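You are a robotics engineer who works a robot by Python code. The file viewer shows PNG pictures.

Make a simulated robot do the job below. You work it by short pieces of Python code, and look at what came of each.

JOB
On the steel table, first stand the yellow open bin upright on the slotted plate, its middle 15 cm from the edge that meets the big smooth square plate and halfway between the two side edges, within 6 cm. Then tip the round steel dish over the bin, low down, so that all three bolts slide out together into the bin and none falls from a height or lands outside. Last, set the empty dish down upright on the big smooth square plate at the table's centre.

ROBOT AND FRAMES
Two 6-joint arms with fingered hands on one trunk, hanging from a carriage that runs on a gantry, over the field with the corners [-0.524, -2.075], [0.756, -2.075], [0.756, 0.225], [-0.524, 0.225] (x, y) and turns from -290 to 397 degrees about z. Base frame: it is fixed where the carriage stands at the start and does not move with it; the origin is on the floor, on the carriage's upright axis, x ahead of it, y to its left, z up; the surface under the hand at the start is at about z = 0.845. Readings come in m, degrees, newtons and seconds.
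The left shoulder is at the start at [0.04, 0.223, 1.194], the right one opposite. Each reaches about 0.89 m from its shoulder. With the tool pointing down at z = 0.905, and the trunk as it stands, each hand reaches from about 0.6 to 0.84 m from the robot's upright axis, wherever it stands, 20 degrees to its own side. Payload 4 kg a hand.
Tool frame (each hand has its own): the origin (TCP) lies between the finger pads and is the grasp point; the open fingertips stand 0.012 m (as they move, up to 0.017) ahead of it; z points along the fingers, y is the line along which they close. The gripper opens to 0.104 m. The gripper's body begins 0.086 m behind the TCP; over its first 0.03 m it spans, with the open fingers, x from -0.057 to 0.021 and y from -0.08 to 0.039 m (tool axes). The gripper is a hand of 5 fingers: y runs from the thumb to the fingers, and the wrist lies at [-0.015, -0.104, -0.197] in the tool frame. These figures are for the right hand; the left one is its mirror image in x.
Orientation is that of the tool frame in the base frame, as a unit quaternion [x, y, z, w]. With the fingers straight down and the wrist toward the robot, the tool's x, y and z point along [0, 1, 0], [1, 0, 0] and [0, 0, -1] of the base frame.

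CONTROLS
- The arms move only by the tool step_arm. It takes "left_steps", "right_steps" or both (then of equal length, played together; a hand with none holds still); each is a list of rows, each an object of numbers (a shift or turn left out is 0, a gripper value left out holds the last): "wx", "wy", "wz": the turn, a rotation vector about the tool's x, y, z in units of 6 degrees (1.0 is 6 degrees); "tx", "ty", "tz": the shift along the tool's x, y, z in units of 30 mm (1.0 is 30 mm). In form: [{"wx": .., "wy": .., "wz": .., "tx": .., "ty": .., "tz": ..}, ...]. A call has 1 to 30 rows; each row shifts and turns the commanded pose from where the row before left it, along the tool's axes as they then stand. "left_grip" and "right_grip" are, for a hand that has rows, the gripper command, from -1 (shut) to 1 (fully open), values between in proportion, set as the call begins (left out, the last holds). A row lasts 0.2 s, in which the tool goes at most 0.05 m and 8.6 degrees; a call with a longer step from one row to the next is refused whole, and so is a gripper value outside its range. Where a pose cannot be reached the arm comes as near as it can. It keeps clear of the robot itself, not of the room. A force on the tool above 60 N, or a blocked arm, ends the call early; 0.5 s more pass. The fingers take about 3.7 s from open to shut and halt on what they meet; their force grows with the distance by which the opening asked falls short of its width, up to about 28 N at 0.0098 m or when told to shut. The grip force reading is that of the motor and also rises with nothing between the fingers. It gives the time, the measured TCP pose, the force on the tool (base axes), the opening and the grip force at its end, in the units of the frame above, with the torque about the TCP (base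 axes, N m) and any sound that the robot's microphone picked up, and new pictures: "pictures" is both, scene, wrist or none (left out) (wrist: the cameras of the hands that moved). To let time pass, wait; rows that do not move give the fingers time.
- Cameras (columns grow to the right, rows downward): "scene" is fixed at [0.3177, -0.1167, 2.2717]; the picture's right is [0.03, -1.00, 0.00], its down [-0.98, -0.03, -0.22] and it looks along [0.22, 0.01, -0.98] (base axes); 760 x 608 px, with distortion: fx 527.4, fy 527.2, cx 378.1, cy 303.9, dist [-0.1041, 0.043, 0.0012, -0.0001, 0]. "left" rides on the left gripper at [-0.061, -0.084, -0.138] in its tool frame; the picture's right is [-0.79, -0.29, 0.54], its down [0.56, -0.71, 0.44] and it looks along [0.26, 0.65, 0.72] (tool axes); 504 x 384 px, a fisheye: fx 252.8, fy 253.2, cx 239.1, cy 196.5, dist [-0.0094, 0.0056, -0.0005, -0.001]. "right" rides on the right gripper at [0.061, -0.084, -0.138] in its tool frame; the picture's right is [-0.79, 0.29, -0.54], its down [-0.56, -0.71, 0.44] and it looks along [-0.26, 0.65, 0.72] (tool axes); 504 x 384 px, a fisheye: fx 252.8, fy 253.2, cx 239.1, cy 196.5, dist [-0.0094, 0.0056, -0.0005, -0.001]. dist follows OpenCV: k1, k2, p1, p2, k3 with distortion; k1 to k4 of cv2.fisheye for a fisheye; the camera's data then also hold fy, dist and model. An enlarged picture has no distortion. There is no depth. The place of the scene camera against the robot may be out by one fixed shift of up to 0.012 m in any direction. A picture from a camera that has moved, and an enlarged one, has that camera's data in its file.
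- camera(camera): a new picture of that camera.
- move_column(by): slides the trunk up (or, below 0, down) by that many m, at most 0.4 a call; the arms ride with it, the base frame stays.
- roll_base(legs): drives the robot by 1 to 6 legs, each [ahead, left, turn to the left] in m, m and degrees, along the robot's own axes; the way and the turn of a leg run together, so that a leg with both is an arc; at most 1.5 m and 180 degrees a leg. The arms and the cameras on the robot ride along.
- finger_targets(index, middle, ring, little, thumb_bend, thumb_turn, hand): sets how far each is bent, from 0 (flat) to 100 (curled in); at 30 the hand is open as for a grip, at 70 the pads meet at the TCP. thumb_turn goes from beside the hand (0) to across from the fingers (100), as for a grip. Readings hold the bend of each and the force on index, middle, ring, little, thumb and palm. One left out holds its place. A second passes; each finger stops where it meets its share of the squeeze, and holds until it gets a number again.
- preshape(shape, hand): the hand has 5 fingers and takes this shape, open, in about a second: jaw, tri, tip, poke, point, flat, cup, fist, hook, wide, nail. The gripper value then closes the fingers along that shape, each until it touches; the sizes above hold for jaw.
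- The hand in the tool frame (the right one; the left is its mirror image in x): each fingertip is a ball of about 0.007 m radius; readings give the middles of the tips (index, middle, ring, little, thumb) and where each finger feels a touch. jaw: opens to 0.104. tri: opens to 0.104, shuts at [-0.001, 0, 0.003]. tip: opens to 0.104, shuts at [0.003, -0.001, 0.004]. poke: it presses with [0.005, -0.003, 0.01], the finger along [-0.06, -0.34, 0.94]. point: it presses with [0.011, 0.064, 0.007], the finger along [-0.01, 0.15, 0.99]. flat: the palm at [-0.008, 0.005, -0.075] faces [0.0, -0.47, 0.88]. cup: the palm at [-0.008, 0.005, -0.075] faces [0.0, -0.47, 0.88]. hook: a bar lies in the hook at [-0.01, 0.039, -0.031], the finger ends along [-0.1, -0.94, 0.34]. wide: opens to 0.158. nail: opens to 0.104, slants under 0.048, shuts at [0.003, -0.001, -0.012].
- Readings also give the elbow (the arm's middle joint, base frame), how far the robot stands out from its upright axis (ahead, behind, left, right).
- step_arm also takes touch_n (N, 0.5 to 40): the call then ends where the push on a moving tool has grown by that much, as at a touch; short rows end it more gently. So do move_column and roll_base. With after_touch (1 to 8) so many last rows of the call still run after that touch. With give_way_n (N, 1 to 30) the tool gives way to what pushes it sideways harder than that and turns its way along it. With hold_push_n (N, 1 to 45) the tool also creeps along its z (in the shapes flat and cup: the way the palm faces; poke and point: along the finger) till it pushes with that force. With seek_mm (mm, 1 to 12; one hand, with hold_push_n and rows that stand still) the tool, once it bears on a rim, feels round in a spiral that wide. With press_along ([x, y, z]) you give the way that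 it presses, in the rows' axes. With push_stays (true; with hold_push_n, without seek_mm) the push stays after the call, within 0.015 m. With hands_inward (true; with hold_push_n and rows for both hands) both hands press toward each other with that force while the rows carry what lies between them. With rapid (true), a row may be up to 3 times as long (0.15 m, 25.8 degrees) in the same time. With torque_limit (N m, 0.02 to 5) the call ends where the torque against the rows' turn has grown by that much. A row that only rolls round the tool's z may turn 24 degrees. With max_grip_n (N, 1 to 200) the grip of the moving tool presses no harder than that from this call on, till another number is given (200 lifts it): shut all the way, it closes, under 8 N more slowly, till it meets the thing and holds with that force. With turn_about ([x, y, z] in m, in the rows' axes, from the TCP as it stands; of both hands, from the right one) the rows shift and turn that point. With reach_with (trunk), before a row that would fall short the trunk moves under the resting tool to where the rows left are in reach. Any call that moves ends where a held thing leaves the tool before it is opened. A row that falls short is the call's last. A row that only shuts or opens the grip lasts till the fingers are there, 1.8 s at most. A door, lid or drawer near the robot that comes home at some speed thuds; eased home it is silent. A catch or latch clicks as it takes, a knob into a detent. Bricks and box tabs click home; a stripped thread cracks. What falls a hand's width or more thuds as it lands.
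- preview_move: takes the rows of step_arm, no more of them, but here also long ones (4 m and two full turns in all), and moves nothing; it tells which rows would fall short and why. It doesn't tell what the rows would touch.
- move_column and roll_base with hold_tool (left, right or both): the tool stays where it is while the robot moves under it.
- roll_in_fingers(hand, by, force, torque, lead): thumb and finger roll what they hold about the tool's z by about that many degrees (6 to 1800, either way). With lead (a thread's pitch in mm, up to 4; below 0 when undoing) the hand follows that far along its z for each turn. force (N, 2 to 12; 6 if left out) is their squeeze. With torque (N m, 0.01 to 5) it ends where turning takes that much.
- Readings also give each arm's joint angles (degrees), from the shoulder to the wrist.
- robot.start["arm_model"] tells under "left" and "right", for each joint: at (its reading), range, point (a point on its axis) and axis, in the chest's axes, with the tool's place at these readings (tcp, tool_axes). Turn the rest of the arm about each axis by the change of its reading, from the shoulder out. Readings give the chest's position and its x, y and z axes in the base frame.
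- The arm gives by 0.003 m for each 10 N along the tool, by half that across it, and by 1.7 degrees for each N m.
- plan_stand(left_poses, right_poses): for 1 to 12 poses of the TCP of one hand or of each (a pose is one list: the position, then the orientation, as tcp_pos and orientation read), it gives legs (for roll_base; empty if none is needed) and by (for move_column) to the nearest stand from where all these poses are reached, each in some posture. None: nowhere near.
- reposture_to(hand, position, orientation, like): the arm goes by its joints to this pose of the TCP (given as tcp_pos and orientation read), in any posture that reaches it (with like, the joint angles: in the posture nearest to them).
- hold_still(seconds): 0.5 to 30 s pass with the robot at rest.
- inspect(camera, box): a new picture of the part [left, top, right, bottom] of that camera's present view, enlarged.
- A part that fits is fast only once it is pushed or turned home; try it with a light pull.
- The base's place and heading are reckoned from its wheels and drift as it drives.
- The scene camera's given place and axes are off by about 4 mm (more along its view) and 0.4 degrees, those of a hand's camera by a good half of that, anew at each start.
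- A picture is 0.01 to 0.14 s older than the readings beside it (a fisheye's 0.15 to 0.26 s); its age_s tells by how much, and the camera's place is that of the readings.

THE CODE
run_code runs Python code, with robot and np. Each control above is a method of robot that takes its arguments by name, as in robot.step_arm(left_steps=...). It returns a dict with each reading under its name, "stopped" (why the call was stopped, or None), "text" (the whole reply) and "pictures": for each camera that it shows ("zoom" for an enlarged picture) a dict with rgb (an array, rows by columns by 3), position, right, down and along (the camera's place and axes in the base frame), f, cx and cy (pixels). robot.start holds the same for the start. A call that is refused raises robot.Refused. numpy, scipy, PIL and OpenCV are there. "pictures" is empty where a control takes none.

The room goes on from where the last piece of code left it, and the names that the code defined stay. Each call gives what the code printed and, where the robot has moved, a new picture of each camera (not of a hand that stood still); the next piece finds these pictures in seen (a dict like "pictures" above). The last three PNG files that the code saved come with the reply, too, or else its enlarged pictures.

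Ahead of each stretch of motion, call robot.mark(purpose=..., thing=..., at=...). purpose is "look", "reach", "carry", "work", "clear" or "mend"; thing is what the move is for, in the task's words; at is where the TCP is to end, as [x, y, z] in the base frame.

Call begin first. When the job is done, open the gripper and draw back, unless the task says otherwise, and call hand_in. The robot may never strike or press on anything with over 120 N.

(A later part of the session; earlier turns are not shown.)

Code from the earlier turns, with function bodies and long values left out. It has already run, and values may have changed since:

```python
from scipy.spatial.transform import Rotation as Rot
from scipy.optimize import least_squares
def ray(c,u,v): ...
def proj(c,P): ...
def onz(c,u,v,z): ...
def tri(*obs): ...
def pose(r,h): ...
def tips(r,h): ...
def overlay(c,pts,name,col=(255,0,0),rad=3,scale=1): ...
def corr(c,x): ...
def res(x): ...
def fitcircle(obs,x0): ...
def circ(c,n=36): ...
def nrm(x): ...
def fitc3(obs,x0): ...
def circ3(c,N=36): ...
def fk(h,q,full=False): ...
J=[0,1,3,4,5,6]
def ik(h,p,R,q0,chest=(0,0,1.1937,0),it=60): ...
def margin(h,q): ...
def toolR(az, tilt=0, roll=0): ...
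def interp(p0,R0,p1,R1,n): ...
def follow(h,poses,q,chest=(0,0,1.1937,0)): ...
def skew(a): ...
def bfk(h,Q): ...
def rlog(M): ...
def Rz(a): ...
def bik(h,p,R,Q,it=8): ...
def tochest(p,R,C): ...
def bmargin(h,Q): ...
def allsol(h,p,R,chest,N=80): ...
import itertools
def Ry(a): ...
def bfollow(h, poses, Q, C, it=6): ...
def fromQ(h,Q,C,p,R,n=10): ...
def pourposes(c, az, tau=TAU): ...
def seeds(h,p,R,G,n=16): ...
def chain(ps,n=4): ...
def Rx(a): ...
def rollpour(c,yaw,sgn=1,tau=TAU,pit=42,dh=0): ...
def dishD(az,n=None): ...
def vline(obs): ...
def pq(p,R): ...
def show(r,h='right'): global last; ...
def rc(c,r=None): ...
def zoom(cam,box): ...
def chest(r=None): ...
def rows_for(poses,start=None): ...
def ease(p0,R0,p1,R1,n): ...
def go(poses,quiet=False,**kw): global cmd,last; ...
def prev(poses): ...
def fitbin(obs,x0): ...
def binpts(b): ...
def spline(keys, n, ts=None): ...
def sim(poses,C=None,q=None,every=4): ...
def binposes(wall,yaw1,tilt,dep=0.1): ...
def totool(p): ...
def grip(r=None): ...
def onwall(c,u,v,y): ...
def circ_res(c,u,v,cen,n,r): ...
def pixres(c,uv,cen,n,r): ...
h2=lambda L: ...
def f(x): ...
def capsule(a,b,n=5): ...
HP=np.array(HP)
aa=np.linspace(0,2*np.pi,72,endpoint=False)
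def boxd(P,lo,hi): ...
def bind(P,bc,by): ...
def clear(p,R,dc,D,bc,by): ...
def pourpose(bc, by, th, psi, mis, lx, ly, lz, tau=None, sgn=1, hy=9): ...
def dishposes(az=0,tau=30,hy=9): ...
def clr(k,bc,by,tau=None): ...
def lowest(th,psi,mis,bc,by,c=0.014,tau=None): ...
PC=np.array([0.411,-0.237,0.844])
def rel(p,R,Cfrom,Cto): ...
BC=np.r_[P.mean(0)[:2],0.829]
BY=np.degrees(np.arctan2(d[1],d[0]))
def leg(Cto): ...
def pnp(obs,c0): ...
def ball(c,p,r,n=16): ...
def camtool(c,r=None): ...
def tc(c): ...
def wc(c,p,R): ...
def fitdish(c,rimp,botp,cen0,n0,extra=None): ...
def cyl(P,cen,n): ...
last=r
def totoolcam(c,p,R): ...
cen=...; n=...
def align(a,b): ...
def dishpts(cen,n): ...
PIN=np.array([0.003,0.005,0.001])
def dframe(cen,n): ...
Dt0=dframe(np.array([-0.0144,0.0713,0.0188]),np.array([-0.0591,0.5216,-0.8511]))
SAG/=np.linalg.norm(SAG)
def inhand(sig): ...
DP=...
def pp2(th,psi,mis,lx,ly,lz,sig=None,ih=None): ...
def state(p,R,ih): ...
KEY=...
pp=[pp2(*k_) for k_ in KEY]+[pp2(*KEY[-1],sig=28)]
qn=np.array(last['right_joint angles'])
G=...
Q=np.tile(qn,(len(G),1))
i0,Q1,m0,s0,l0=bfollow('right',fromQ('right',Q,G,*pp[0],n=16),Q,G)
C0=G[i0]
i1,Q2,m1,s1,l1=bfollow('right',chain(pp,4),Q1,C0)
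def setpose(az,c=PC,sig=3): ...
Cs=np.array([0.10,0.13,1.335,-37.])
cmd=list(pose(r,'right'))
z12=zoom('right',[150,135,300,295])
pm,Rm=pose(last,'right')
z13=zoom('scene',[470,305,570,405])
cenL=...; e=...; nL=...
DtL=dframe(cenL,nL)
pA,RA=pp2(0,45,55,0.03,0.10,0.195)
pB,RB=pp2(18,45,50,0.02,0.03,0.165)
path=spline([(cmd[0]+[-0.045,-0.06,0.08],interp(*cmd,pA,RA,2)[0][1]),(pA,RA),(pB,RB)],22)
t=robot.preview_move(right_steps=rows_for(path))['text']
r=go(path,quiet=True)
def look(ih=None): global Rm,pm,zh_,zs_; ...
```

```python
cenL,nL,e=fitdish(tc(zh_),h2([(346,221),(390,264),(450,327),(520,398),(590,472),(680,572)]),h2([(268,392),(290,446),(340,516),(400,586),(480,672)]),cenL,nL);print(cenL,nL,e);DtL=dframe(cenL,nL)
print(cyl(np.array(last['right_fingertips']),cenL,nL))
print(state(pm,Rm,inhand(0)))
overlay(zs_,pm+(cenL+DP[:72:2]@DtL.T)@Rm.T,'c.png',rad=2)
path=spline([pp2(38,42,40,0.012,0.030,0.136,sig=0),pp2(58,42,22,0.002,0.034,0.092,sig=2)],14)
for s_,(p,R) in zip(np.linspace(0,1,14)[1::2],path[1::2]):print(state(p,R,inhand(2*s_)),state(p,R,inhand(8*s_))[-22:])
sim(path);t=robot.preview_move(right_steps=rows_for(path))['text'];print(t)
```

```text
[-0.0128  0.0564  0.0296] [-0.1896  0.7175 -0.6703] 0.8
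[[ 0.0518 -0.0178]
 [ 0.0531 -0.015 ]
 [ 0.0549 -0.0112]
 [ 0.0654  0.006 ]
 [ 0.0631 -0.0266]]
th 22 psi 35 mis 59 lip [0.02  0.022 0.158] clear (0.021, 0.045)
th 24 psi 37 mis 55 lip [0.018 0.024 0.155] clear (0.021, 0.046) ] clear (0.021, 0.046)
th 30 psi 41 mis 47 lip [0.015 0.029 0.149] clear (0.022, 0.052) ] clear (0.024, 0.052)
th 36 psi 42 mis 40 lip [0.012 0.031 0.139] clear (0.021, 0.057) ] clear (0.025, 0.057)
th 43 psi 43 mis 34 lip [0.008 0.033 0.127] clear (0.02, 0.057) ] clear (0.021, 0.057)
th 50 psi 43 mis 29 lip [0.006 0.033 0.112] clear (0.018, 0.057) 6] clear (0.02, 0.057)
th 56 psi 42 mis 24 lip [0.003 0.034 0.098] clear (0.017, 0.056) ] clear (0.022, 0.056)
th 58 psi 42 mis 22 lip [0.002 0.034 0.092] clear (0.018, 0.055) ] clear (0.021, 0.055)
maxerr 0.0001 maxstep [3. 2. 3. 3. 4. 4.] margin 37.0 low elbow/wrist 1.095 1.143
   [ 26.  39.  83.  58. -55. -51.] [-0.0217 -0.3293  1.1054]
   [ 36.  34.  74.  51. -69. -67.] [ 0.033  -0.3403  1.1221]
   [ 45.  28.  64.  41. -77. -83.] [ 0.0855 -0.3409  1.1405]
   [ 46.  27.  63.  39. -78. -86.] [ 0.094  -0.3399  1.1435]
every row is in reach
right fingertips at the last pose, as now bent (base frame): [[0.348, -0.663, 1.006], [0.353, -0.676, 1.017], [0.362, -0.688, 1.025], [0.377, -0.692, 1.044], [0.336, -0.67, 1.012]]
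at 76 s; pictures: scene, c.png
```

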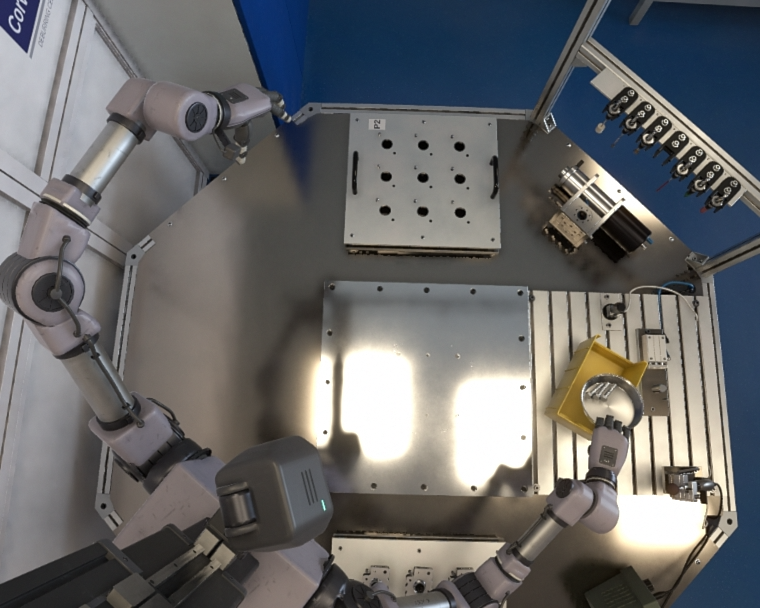

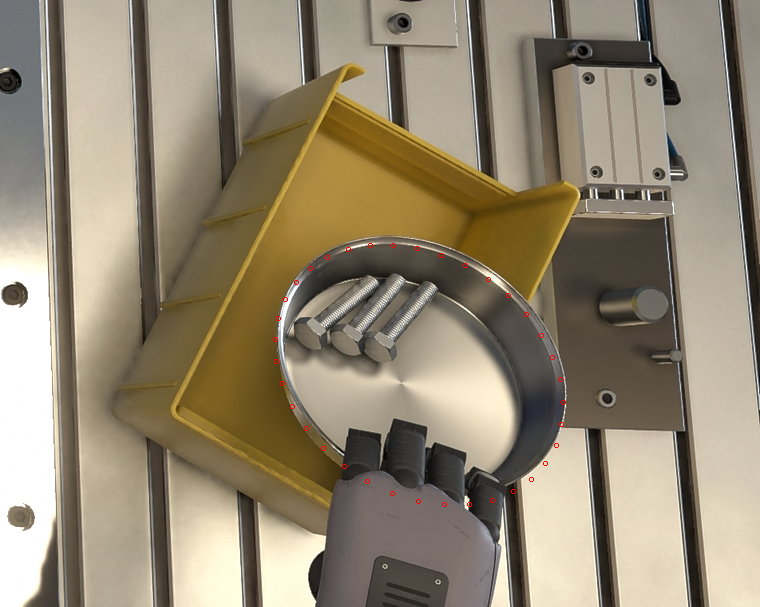

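```python
def fitheld(c,rimp,botp):
    n0=nL;e1=np.cross(n0,[1,0,0.01]);e1/=np.linalg.norm(e1);e2=np.cross(n0,e1);T_=np.array(last['right_fingertips'])[[0,1,4]]
    def nn(x):n=n0+x[3]*e1+x[4]*e2;return n/np.linalg.norm(n)
    def f(x):
        n=nn(x);return pixres(c,rimp,x[:3],n,0.0750)+pixres(c,botp,x[:3]-n*0.0295,n,0.0638)+list((cyl(T_,x[:3],n)[:,0]-[0.061,0.0612,0.0732])/0.0005)
    s=least_squares(f,np.r_[cenL,0,0],x_scale=0.01);return s.x[:3],nn(s.x),np.abs(s.fun).max().round(1)
cenL,nL,e=fitheld(tc(zh_),h2([(346,221),(390,264),(450,327),(520,398),(590,472),(680,572)]),h2([(268,392),(290,446),(340,516),(400,586),(480,672)]));print(cenL,nL,e);DtL=dframe(cenL,nL)
print(cyl(np.array(last['right_fingertips']),cenL,nL));print(state(pm,Rm,inhand(0)))
overlay(zs_,pm+(cenL+DP[:72:2]@DtL.T)@Rm.T,'c.png',rad=2)
path=spline([pp2(38,40,40,0.012,0.028,0.137,sig=0),pp2(58,40,22,0.002,0.031,0.094,sig=2)],14)
for s_,(p,R) in zip(np.linspace(0,1,14)[1::2],path[1::2]):print(state(p,R,inhand(2*s_)),state(p,R,inhand(8*s_))[-22:])
t=robot.preview_move(right_steps=rows_for(path))['text'];print(t)
assert 'every row' in t and e<5 and min(min(clear(p,R,p+R@cenL,R@DtL,BC,BY)) for p,R in path)>0.011
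robot.mark(purpose='work',thing='round steel dish',at=pp2(100,40,-5,0.005,0,0.045)[0].tolist())
r=go(path,quiet=True);grip();look()
```

```text
[-0.0124  0.0623  0.0365] [-0.195   0.7031 -0.6838] 2.4
[[ 0.0606 -0.0162]
 [ 0.0624 -0.0133]
 [ 0.0639 -0.0094]
 [ 0.0734  0.008 ]
 [ 0.0724 -0.0248]]
th 21 psi 33 mis 59 lip [0.028 0.024 0.156] clear (0.019, 0.045)
th 23 psi 35 mis 55 lip [0.025 0.026 0.154] clear (0.019, 0.048) 4] clear (0.02, 0.048)
th 29 psi 39 mis 47 lip [0.02  0.029 0.15 ] clear (0.022, 0.057) ] clear (0.024, 0.057)
th 36 psi 40 mis 40 lip [0.013 0.03  0.141] clear (0.022, 0.063) ] clear (0.025, 0.063)
th 43 psi 41 mis 35 lip [0.007 0.03  0.128] clear (0.018, 0.062) ] clear (0.023, 0.062)
th 50 psi 41 mis 29 lip [0.004 0.03  0.114] clear (0.016, 0.062) ] clear (0.023, 0.062)
th 56 psi 40 mis 24 lip [0.002 0.03  0.1  ] clear (0.016, 0.061) ] clear (0.022, 0.061)
th 58 psi 40 mis 22 lip [0.002 0.031 0.094] clear (0.016, 0.061) ] clear (0.022, 0.061)
every row is in reach
right fingertips at the last pose, as now bent (base frame): [[0.342, -0.664, 1.015], [0.347, -0.677, 1.026], [0.355, -0.689, 1.035], [0.371, -0.693, 1.054], [0.33, -0.671, 1.022]]
err mm [ 0.2 -0.9  0.8] deg [ 0.2 -0.1 -0.3] stopped None
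  clock 79.5
  right_force [-0.3, 0.5, -4.0]
  right_ft_torque [0.02, 0.21, -0.01]
  right_opening 0.0099
  right_gripper_force 19.6
  right_bend [68.0, 70.0, 66.0, 62.0, 73.0, 100.0]
  right_finger forces [9.1, 8.3, 2.4, 0.5, 18.5, 0.0]
  right_fingertips [[0.0071, 0.0113, 0.0033], [-0.01, 0.0098, 0.0008], [-0.0266, 0.0119, 0.0015], [-0.0466, 0.0176, -0.0113], [0.0044, -0.0032, 0.0007]]
  right_touch [[0.0073, 0.0086, 0.0013], [-0.0097, 0.0058, 0.0005], [-0.0268, 0.0075, -0.0008], [-0.0452, 0.0158, -0.0083], [0.0021, 0.0004, 0.0033]]
at 80 s; pictures: scene, right, c.png, a.png, b.png
```

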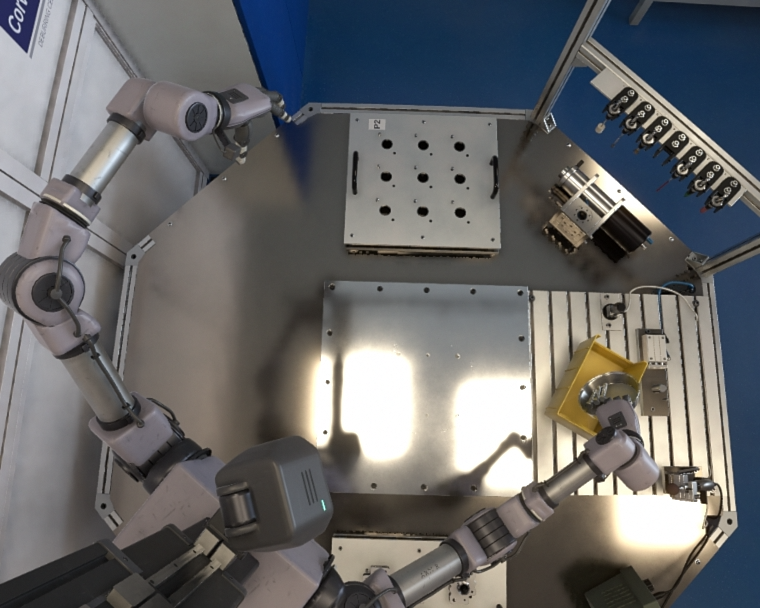

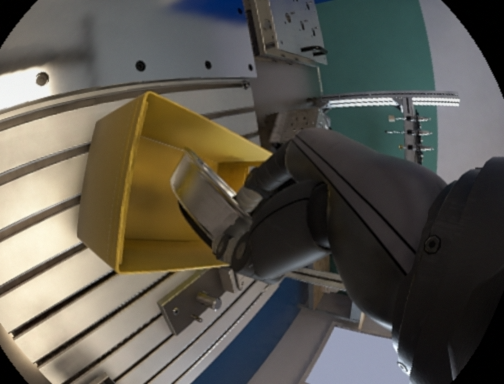

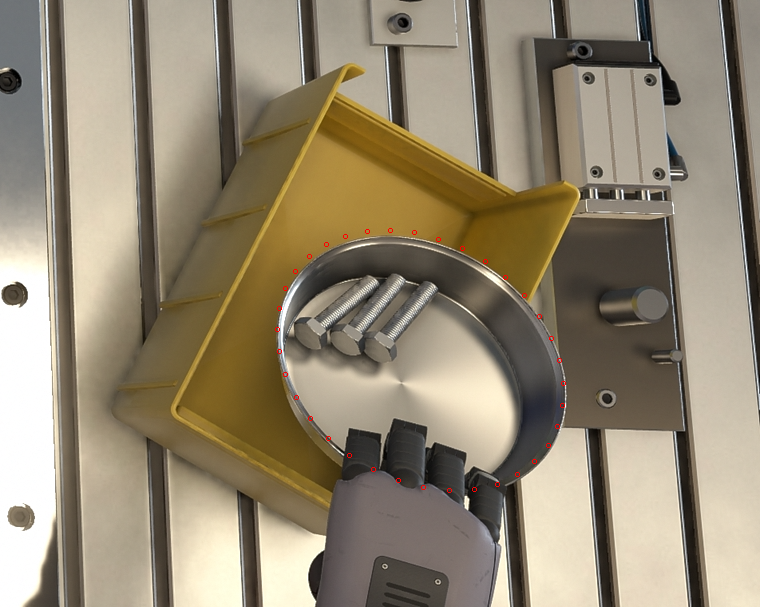

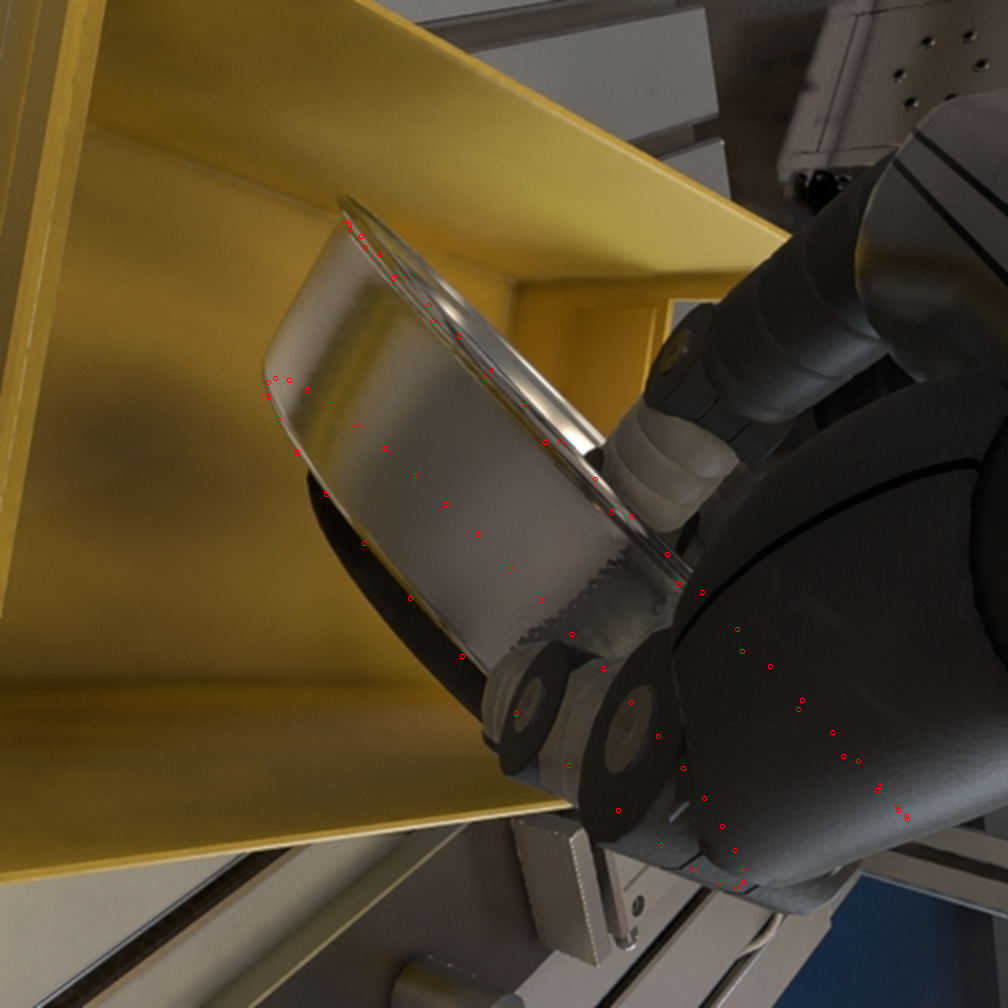

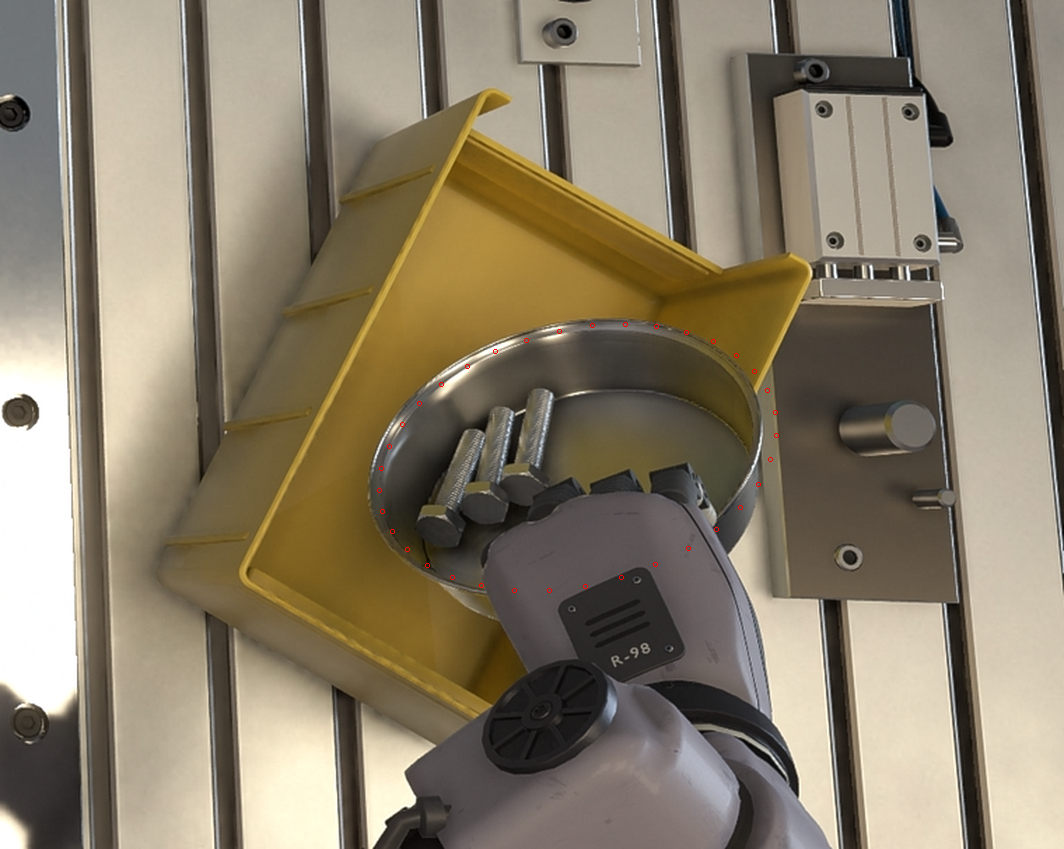

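```python
cenL,nL,e=fitheld(tc(zh_),h2([(340,198),(366,243),(430,317),(510,398),(590,479),(680,572),(400,245),(480,323),(570,411)]),h2([(264,372),(290,443),(340,516),(400,586),(480,673)]));print(cenL,nL,e);DtL=dframe(cenL,nL)
print(cyl(np.array(last['right_fingertips']),cenL,nL));print(state(pm,Rm,inhand(0)))
overlay(zs_,pm+(cenL+DP[:72:2]@DtL.T)@Rm.T,'c.png',rad=2)
c=wc(robot.camera(camera='right')['pictures']['right'],pm,Rm);overlay(c,binpts(np.r_[BC,0,0,BY]),'a.png',scale=2.5)
K2=[(68,41,8,0.002,0.028,0.048,3),(80,41,2,0.003,0.015,0.033,6),(94,41,-3,0.003,-0.004,0.034,9),(108,40,-3,0.003,-0.018,0.046,12)]
path=spline([pp2(*k_) for k_ in K2],17)
d=np.cumsum([Rot.from_matrix(a[1]@b[1].T).magnitude() for a,b in zip(path,[tuple(cmd)]+path[:-1])]);sg=12*d/d[-1]
for s_,(p,R) in zip(sg,path):print(state(p,R,inhand(s_)),'|',state(p,R,inhand(0.2*s_)).split('psi')[0],state(p,R,inhand(0.2*s_))[-15:],'|',state(p,R,inhand(2*s_)).split('psi')[0],state(p,R,inhand(2*s_))[-15:])
sim(path,every=3);prev(path)
print(max(np.linalg.norm([w['wx'],w['wy'],w['wz']])*6 for w in rows_for(path)))
```

```text
[-0.0092  0.0649  0.0325] [-0.165   0.6787 -0.7157] 2.6
[[ 0.0605 -0.0182]
 [ 0.0619 -0.0146]
 [ 0.0629 -0.0109]
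 [ 0.0744  0.0054]
 [ 0.072  -0.0257]]
th 58 psi 38 mis 21 lip [0.001 0.034 0.095] clear (0.019, 0.062)
th 58 psi 38 mis 20 lip [-0.     0.035  0.092] clear (0.019, 0.059) | th 58   (0.019, 0.059) | th 58   (0.019, 0.059)
th 59 psi 39 mis 18 lip [0.    0.034 0.084] clear (0.017, 0.055) | th 59   (0.016, 0.055) | th 59   (0.018, 0.055)
th 61 psi 40 mis 15 lip [0.001 0.033 0.072] clear (0.015, 0.049) | th 62   (0.013, 0.049) | th 61   (0.016, 0.049)
th 64 psi 40 mis 12 lip [0.002 0.031 0.059] clear (0.014, 0.041) | th 65   (0.012, 0.041) | th 63   (0.016, 0.041)
th 67 psi 41 mis 9 lip [0.002 0.029 0.05 ] clear (0.015, 0.038) | th 68   (0.012, 0.038) | th 66   (0.019, 0.038)
th 70 psi 41 mis 6 lip [0.002 0.026 0.044] clear (0.018, 0.038) | th 72   (0.014, 0.038) | th 69   (0.022, 0.038)
th 74 psi 41 mis 5 lip [0.003 0.022 0.039] clear (0.02, 0.039) | th 76   (0.016, 0.039) | th 73   (0.025, 0.039)
th 79 psi 41 mis 3 lip [0.003 0.017 0.034] clear (0.023, 0.04) | th 80  r (0.017, 0.04) | th 76  r (0.025, 0.04)
th 82 psi 41 mis 1 lip [0.003 0.011 0.032] clear (0.023, 0.043) | th 85   (0.019, 0.043) | th 80   (0.025, 0.043)
th 87 psi 41 mis -1 lip [0.003 0.006 0.031] clear (0.023, 0.043) | th 89  r (0.02, 0.043) | th 84   (0.024, 0.043)
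th 91 psi 41 mis -2 lip [0.003 0.    0.032] clear (0.024, 0.039) | th 93   (0.019, 0.039) | th 87   (0.024, 0.039)
th 95 psi 41 mis -3 lip [ 0.003 -0.005  0.034] clear (0.025, 0.035) | th 97   (0.016, 0.035) | th 91   (0.024, 0.035)
th 98 psi 41 mis -3 lip [ 0.004 -0.009  0.037] clear (0.023, 0.031) | th 101   (0.013, 0.031) | th 94   (0.024, 0.031)
th 102 psi 41 mis -4 lip [ 0.004 -0.013  0.04 ] clear (0.022, 0.028) | th 106   (0.011, 0.028) | th 97   (0.023, 0.028)
th 105 psi 40 mis -3 lip [ 0.003 -0.016  0.043] clear (0.021, 0.026) | th 109  r (0.01, 0.026) | th 100   (0.022, 0.026)
th 107 psi 40 mis -3 lip [ 0.003 -0.018  0.045] clear (0.021, 0.025) | th 111  r (0.01, 0.025) | th 102   (0.022, 0.025)
th 108 psi 40 mis -3 lip [ 0.003 -0.018  0.046] clear (0.021, 0.024) | th 112  r (0.01, 0.024) | th 102   (0.022, 0.024)
maxerr 0.0001 maxstep [1. 2. 2. 6. 2. 4.] margin 29.0 low elbow/wrist 1.077 1.132
   [ 47.  25.  60.  35. -77. -92.] [ 0.1016 -0.3372  1.1442]
   [  47.   21.   58.   27.  -73. -101.] [ 0.1196 -0.3235  1.1371]
   [  44.   17.   60.   12.  -69. -104.] [ 0.1334 -0.2993  1.118 ]
   [  40.   12.   64.   -2.  -64. -106.] [ 0.1379 -0.2716  1.0949]
   [  37.    7.   65.  -19.  -59. -102.] [ 0.148  -0.2424  1.0793]
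   [  36.    6.   64.  -24.  -57. -101.] [ 0.151  -0.2356  1.0767]
every row is in reach
right fingertips at the last pose, as now bent (base frame): [[0.376, -0.658, 0.994], [0.39, -0.658, 1.004], [0.405, -0.662, 1.01], [0.427, -0.65, 1.018], [0.371, -0.657, 1.007]]
4.585235298870024
at 80 s; pictures: scene, c.png, a.png
```

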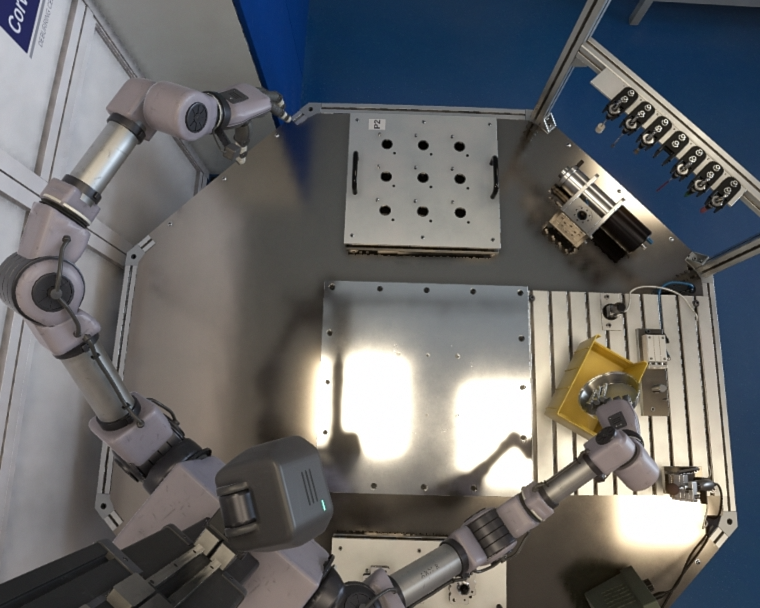

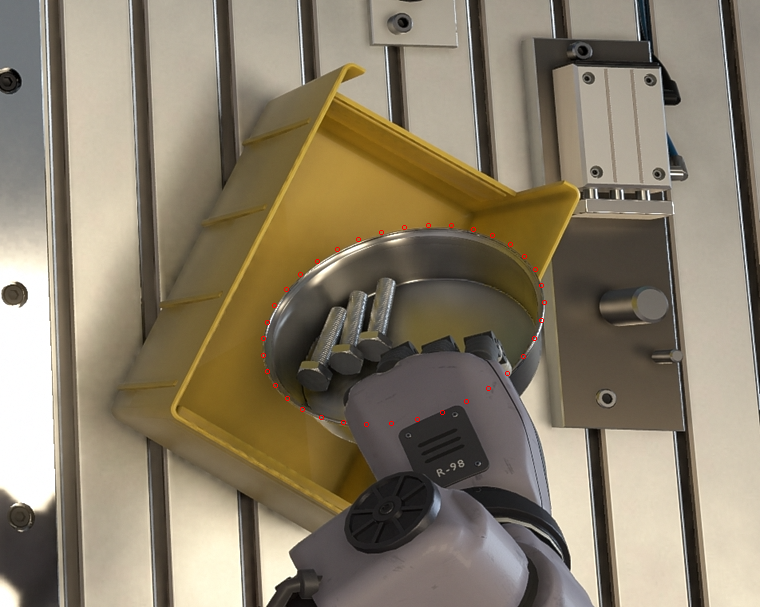

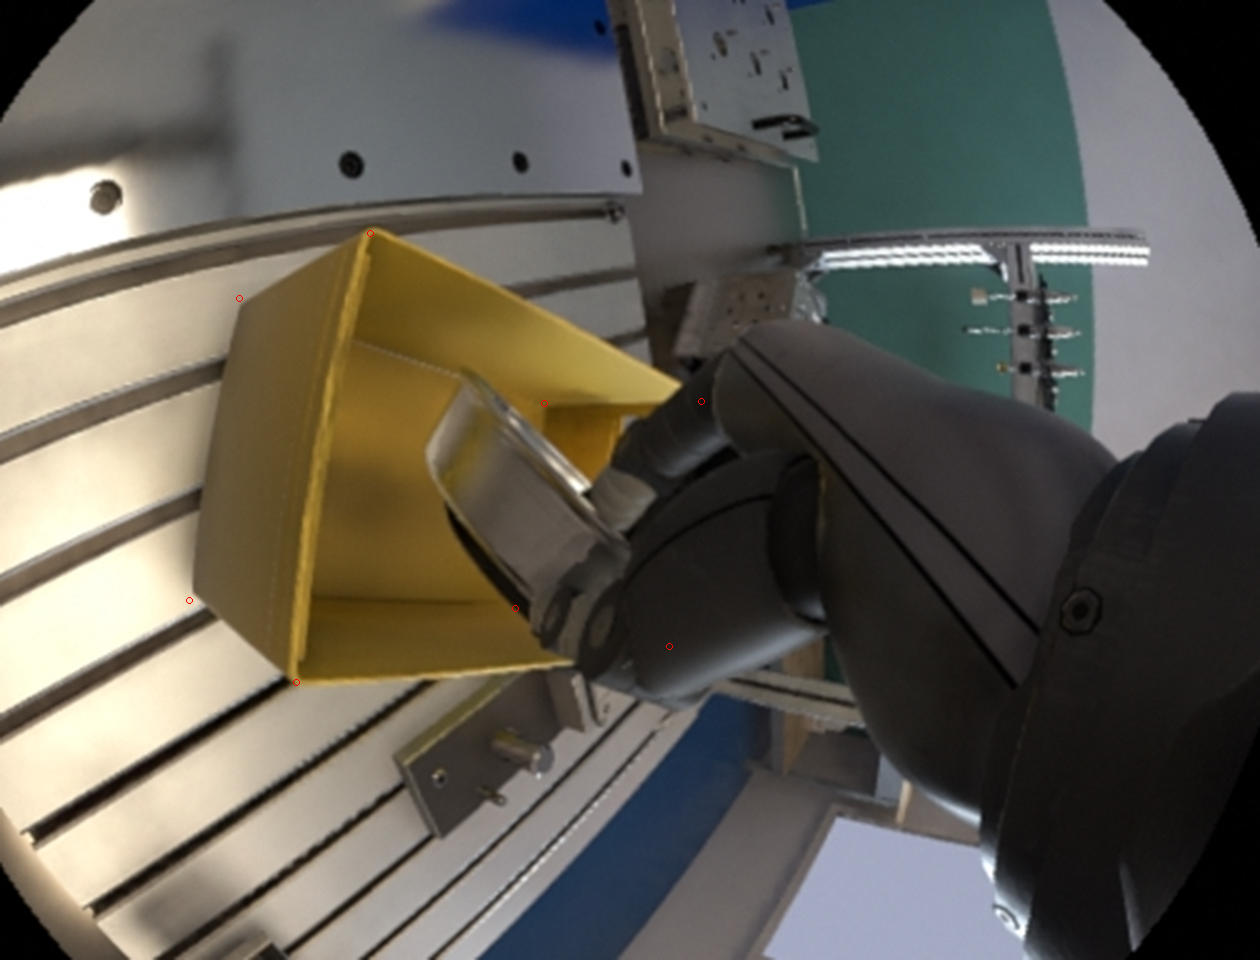

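```python
K2=[(68,41,8,0.002,0.029,0.049,3),(80,41,2,0.003,0.016,0.037,6),(94,41,-3,0.003,-0.001,0.037,9),(109,40,-3,0.003,-0.014,0.047,12)]
P58=(cmd[0].copy(),cmd[1].copy());POURK=[pp2(*k_) for k_ in K2]
path=spline(POURK,16);path+= [path[-1]]*2
robot.mark(purpose='work',thing='round steel dish',at=path[-1][0].tolist())
r=go(path,quiet=True);grip();look(inhand(12))
c=robot.camera(camera='right')['pictures']['right'];overlay(c,[],'c.png',scale=2.5)
```

```text
err mm [ 2.5 -0.4  1.3] deg [ 0.1 -0.1 -0.1] stopped None
  clock 83.6
  right_force [0.4, 0.3, -2.5]
  right_mean force [0.01, -0.27, -3.03]
  right_ft_torque [0.11, 0.07, -0.04]
  right_opening 0.0094
  right_gripper_force 20.0
  right_bend [70.0, 70.0, 66.0, 62.0, 72.0, 100.0]
  right_finger forces [10.2, 6.0, 3.0, 1.1, 13.8, 0.0]
  right_fingertips [[0.0061, 0.0097, 0.0024], [-0.0105, 0.0092, 0.0007], [-0.0277, 0.0121, 0.0008], [-0.0466, 0.0176, -0.0113], [0.0039, -0.004, 0.001]]
  right_touch [[0.0091, 0.0081, 0.0069], [-0.0114, 0.0046, 0.0008], [-0.0273, 0.0074, 0.0008], [-0.0458, 0.0159, -0.0075], [0.0026, 0.0011, 0.0014]]
at 84 s; pictures: scene, right, a.png, b.png, c.png
```

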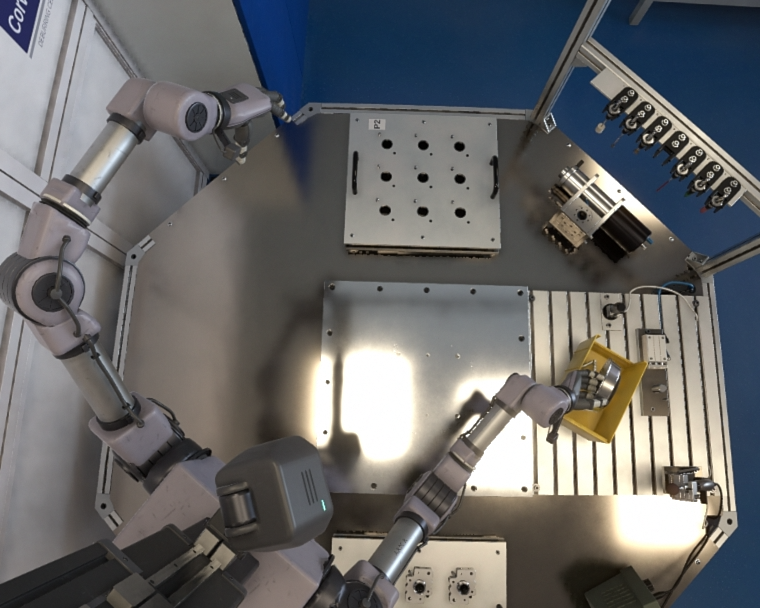

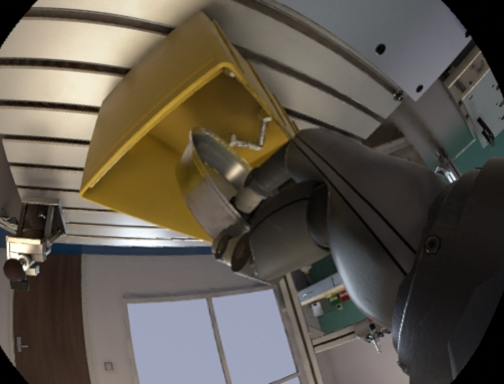

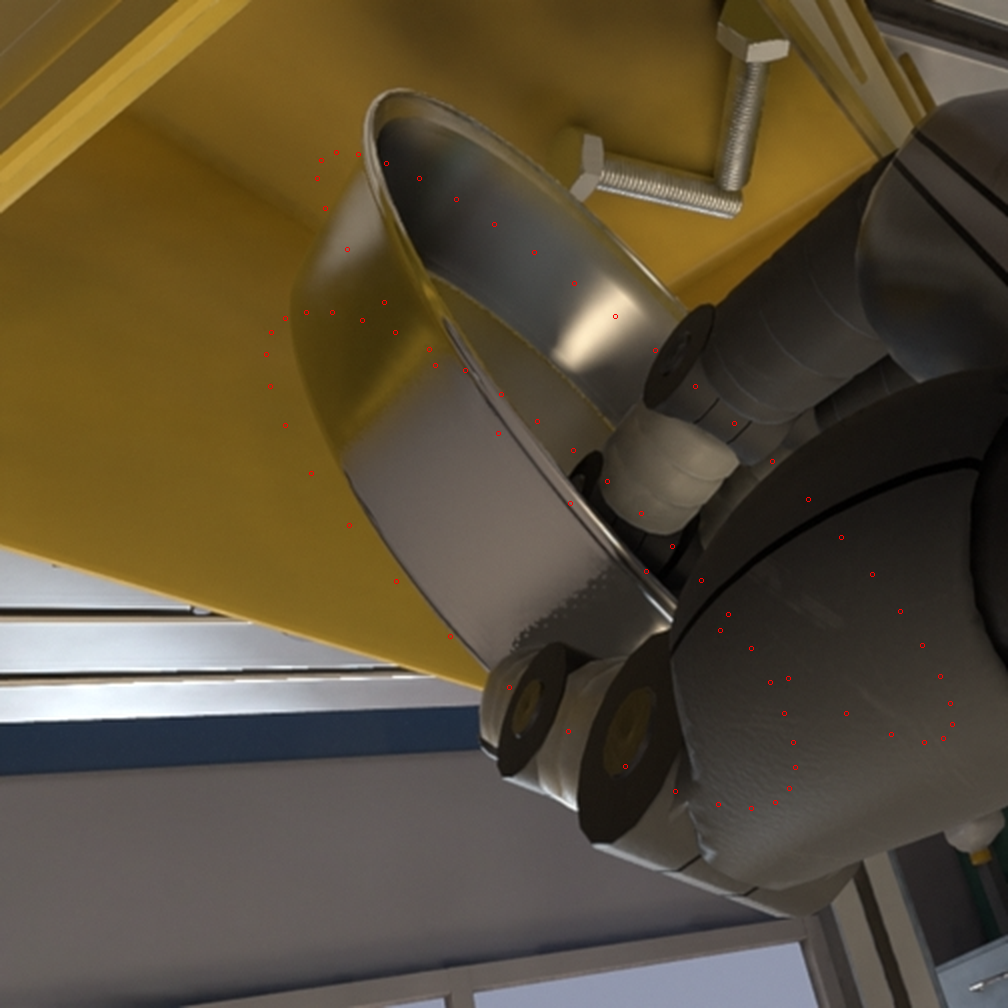

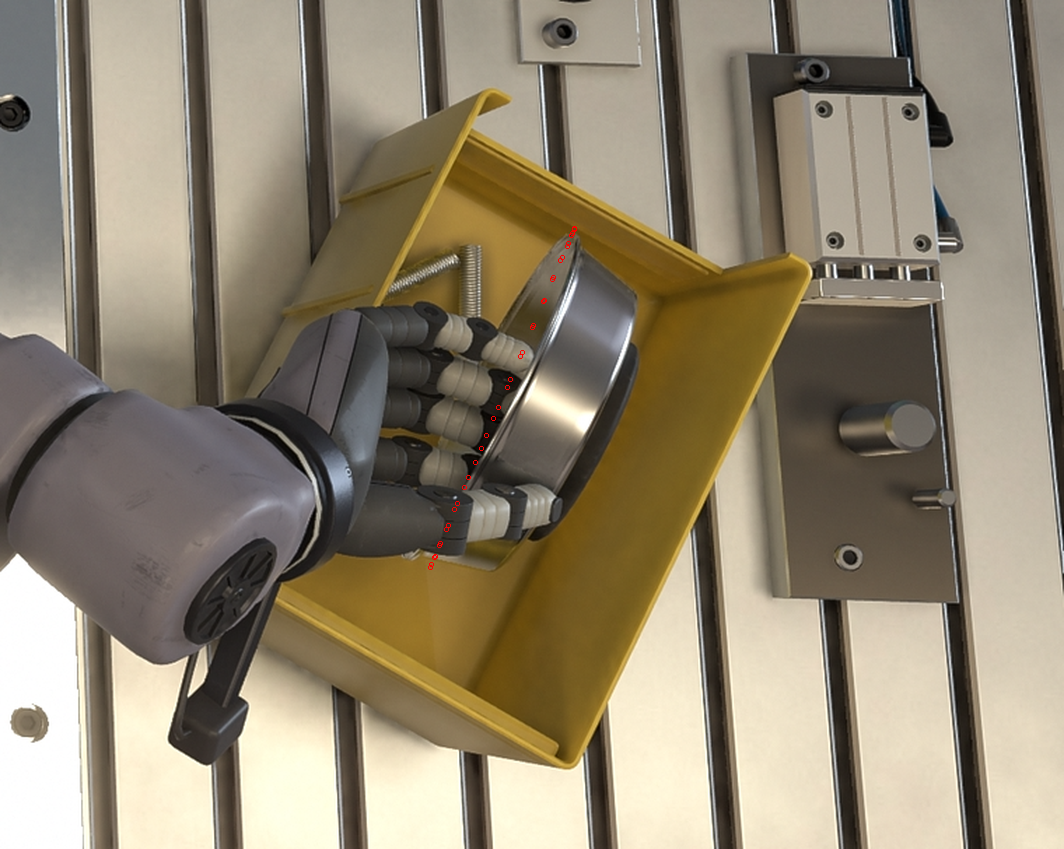

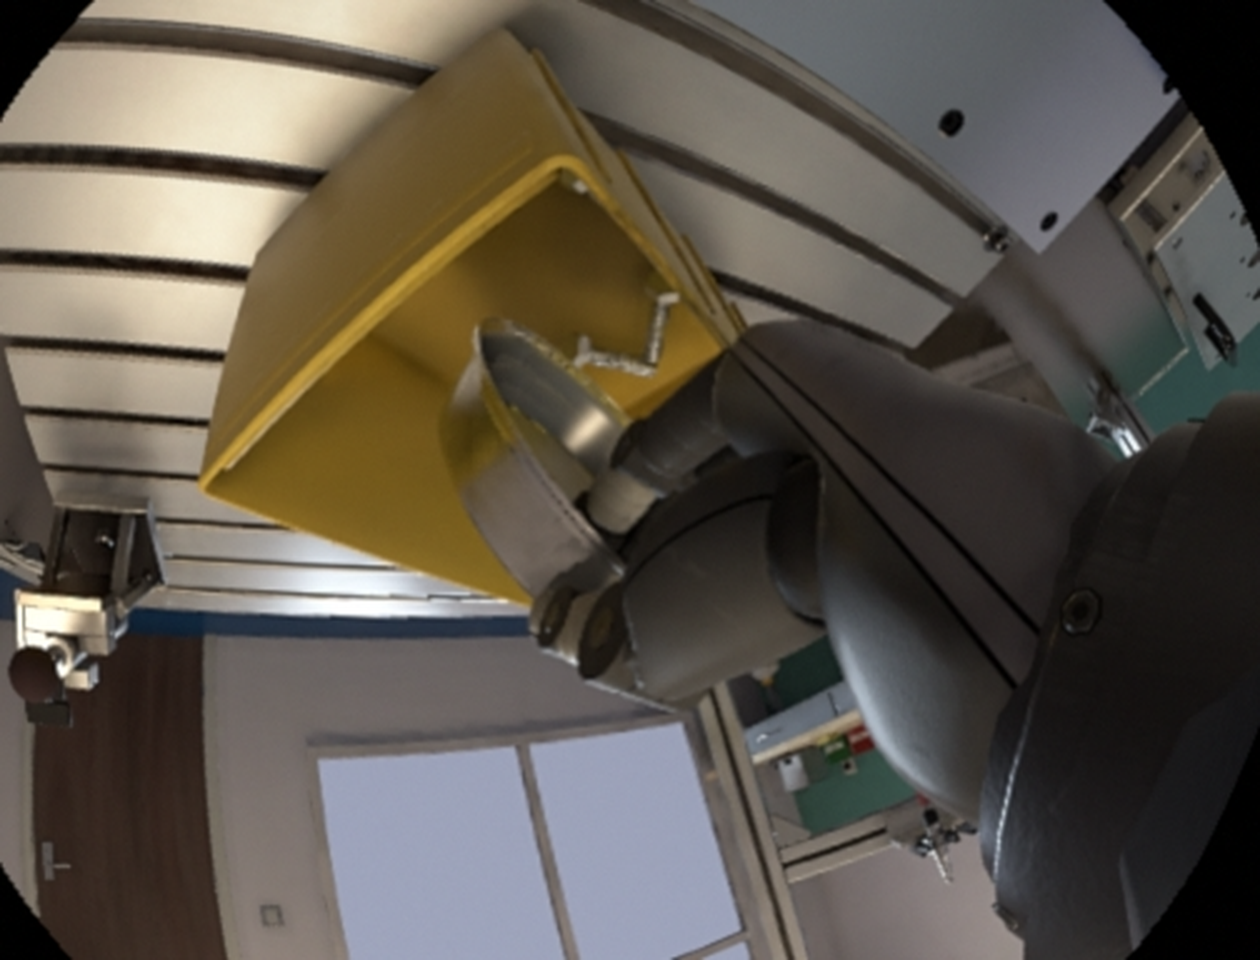

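```python
c58,n58,D58=cenL.copy(),nL.copy(),DtL.copy()
cN,nN,e=fitheld(tc(zh_),h2([(395,90),(364,135),(385,205),(440,315),(520,432),(600,532),(660,600),(470,118),(560,183),(650,274)]),h2([(291,310),(305,395),(345,485),(400,565),(480,660),(470,290),(560,367)]));print(cN,nN,e)
ihN=(cN,dframe(cN,nN));print(state(pm,Rm,ihN));print(cyl(np.array(last['right_fingertips']),cN,nN))
ihE=(np.array([-0.015,0.066,0.028]),dframe(np.array([-0.015,0.066,0.028]),np.array([-0.14,0.64,-0.755])/np.linalg.norm([-0.14,0.64,-0.755])))
def setpose(az,ih,c=PC):
    ct,Dt=ih;R=Rz(az)[0]@Dt.T;return c+[0,0,0.043]-R@ct,R
cmd=[pm.copy(),cmd[1]]
ps,Rs=setpose(-3,ihE)
Rm_=lambda s:Rot.from_rotvec(Rot.from_matrix(Rs@cmd[1].T).as_rotvec()*s).as_matrix()@cmd[1]
print(np.degrees(Rot.from_matrix(Rs@cmd[1].T).magnitude()))
keys=[(cmd[0]+[0,0,0.085],Rm_(0.08)),(cmd[0]+[-0.01,0.07,0.115],Rm_(0.33)),(np.array([0.36,-0.42,1.04]),Rm_(0.72)),(ps+[0,-0.04,0.07],Rm_(0.98)),(ps+[0,0,0.025],Rs)]
path=spline(keys,30)
for p,R in path[1::2]:
    print(p,state(p,R,ihN).split('psi')[0],state(p,R,ihN)[-15:],state(p,R,ihE)[-15:],state(p,R,inhand(0))[-15:],(p+(ihE[0]+DP@ihE[1].T)@R.T)[:,2].min().round(3),((p+HP[:,:3]@R.T)[:,2]-HP[:,3]).min().round(3))
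sim(path+[(ps,Rs)],every=3);prev(path)
print(max(np.linalg.norm([w['wx'],w['wy'],w['wz']])*6 for w in rows_for(path)),max(np.linalg.norm([w['tx'],w['ty'],w['tz']])*.03 for w in rows_for(path)))
```

```text
[-0.0052  0.071   0.0143] [-0.1745  0.4551 -0.8732] 2.8
th 100 psi 38 mis -1 lip [0.002 0.004 0.046] clear (0.028, 0.025)
[[ 0.0604 -0.0195]
 [ 0.0616 -0.0154]
 [ 0.0635 -0.0112]
 [ 0.0721  0.0052]
 [ 0.0728 -0.0242]]
112.08101573807528
[ 0.3808 -0.6508  1.0309] th 99   (0.029, 0.049)  (0.021, 0.049)  (0.014, 0.049) 0.908 1.004
[ 0.3808 -0.6508  1.0821] th 94  r (0.05, 0.104)  (0.041, 0.104)  (0.034, 0.104) 0.959 1.059
[ 0.3796 -0.6433  1.1053] th 86   (0.034, 0.133) r (0.06, 0.133)  (0.062, 0.133) 0.982 1.088
[ 0.3747 -0.6115  1.119 ] th 74   (0.047, 0.149)  (0.045, 0.149) r (0.04, 0.149) 1.001 1.102
[ 0.3704 -0.5765  1.1232] th 63   (0.069, 0.151)  (0.061, 0.151)  (0.054, 0.151) 1.014 1.107
[ 0.3678 -0.5436  1.115 ] th 53   (0.092, 0.145)  (0.078, 0.145) r (0.07, 0.145) 1.014 1.099
[ 0.3658 -0.5084  1.0972] th 43   (0.115, 0.137)  (0.095, 0.137)  (0.088, 0.137) 1.006 1.082
[ 0.3637 -0.4719  1.074 ] th 33   (0.122, 0.132)  (0.111, 0.132)  (0.105, 0.132) 0.994 1.061
[ 0.3612 -0.435   1.0494] th 25   (0.129, 0.139)  (0.119, 0.139)  (0.116, 0.139) 0.982 1.037
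[ 0.3574 -0.3983  1.0264] th 17   (0.141, 0.155)  (0.133, 0.155)  (0.132, 0.155) 0.97 1.015
[ 0.3512 -0.3609  1.0012] th 9   (0.161, 0.175)  (0.149, 0.175)  (0.151, 0.175) 0.957 0.99
[ 0.3451 -0.323   0.9728] th 7   (0.184, 0.198)  (0.175, 0.198)  (0.178, 0.198) 0.941 0.961
[ 0.3416 -0.285   0.9406] th 10   (0.211, 0.223)  (0.202, 0.223)  (0.207, 0.223) 0.917 0.928
[ 0.3415 -0.2503  0.9041] th 12   (0.244, 0.251)  (0.234, 0.251) r (0.24, 0.251) 0.885 0.892
[ 0.3415 -0.2376  0.8888] th 13   (0.256, 0.262)  (0.247, 0.262)  (0.252, 0.262) 0.87 0.876
maxerr 0.0001 maxstep [4. 3. 5. 6. 5. 6.] margin 18.0 low elbow/wrist 1.006 0.948
   [  39.    6.   71.  -21.  -66. -104.] [ 0.161  -0.2423  1.0875]
   [  43.    9.   78.   -8.  -79. -103.] [ 0.1643 -0.2662  1.1083]
   [ 42.  13.  92.   9. -93. -91.] [ 0.1429 -0.2784  1.1037]
   [ 36.  17. 103.  24. -97. -76.] [ 0.1052 -0.2817  1.0857]
   [ 26.  22. 113.  39. -90. -61.] [ 0.0468 -0.2747  1.0612]
   [ 14.  26. 119.  49. -77. -51.] [-0.0157 -0.2559  1.0429]
   [  2.  28. 123.  57. -63. -47.] [-0.0722 -0.228   1.0335]
   [ -9.  26. 124.  65. -49. -50.] [-0.1162 -0.183   1.026 ]
   [-16.  18. 122.  71. -44. -62.] [-0.1237 -0.1193  1.0125]
   [-19.  13. 119.  74. -44. -71.] [-0.1178 -0.0851  1.0073]
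   [-18.  12. 114.  77. -44. -77.] [-0.1138 -0.0854  1.006 ]
every row is in reach
right fingertips at the last pose, as now bent (base frame): [[0.348, -0.23, 0.892], [0.349, -0.245, 0.895], [0.354, -0.261, 0.899], [0.354, -0.28, 0.916], [0.337, -0.235, 0.884]]
6.300034899457591 0.026431543679805297
at 84 s; pictures: scene
```

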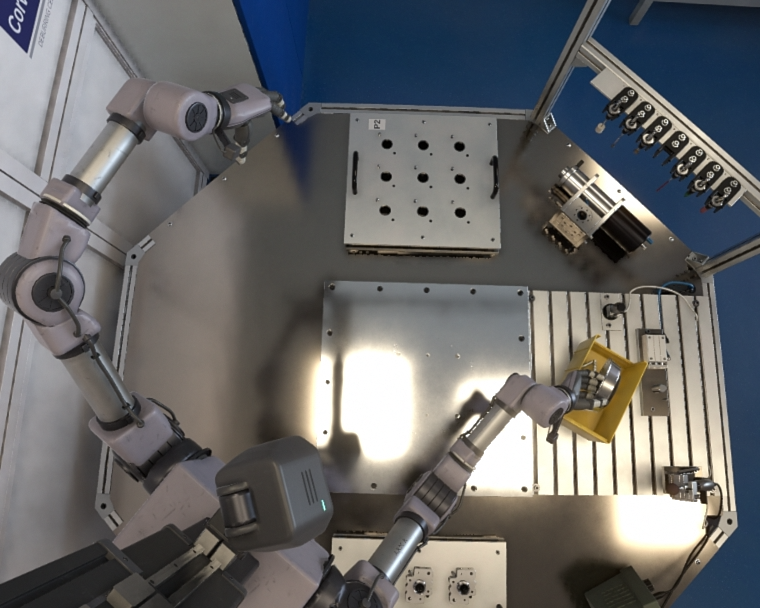

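```python
keys=[(cmd[0]+[0,0,0.078],Rm_(0.08)),(cmd[0]+[-0.01,0.07,0.1],Rm_(0.33)),(np.array([0.36,-0.42,1.0]),Rm_(0.72)),(ps+[0,-0.04,0.05],Rm_(0.98)),(ps+[0,0,0.02],Rs)]
path=spline(keys,30)
m_=min(min(clear(p,R,p+R@ih[0],R@ih[1],BC,BY)) for p,R in path[3:] for ih in (ihN,ihE,inhand(0)));print(m_)
t=robot.preview_move(right_steps=rows_for(path))['text'];assert 'every row' in t and m_>0.02
robot.mark(purpose='carry',thing='round steel dish',at=ps.tolist())
r=go(path,quiet=True);grip();look(ihE)
z14=zoom('scene',[380,345,475,435]);overlay(z14,pm+(ihE[0]+DP[:72:2]@ihE[1].T)@Rm.T,'c.png',rad=2)
```

```text
0.022
err mm [-1.6  0.3 -1.8] deg [0.1 0.1 0.2] stopped None
  clock 90.0
  right_force [-0.2, -1.0, -3.1]
  right_ft_torque [-0.02, 0.21, -0.03]
  right_opening 0.0093
  right_gripper_force 20.0
  right_bend [68.0, 70.0, 67.0, 62.0, 73.0, 100.0]
  right_finger forces [10.9, 6.5, 0.7, 0.0, 18.8, 0.0]
  right_fingertips [[0.0072, 0.0103, 0.0028], [-0.0105, 0.0092, 0.0007], [-0.0268, 0.0095, 0.0007], [-0.047, 0.0186, -0.0121], [0.005, -0.0024, 0.001]]
  right_touch [[0.0082, 0.0079, 0.0009], [-0.0099, 0.004, -0.0011], [-0.0268, 0.0053, -0.0017], None, [0.0032, 0.001, 0.0033]]
at 90 s; pictures: scene, right, a.png, b.png, c.png
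```

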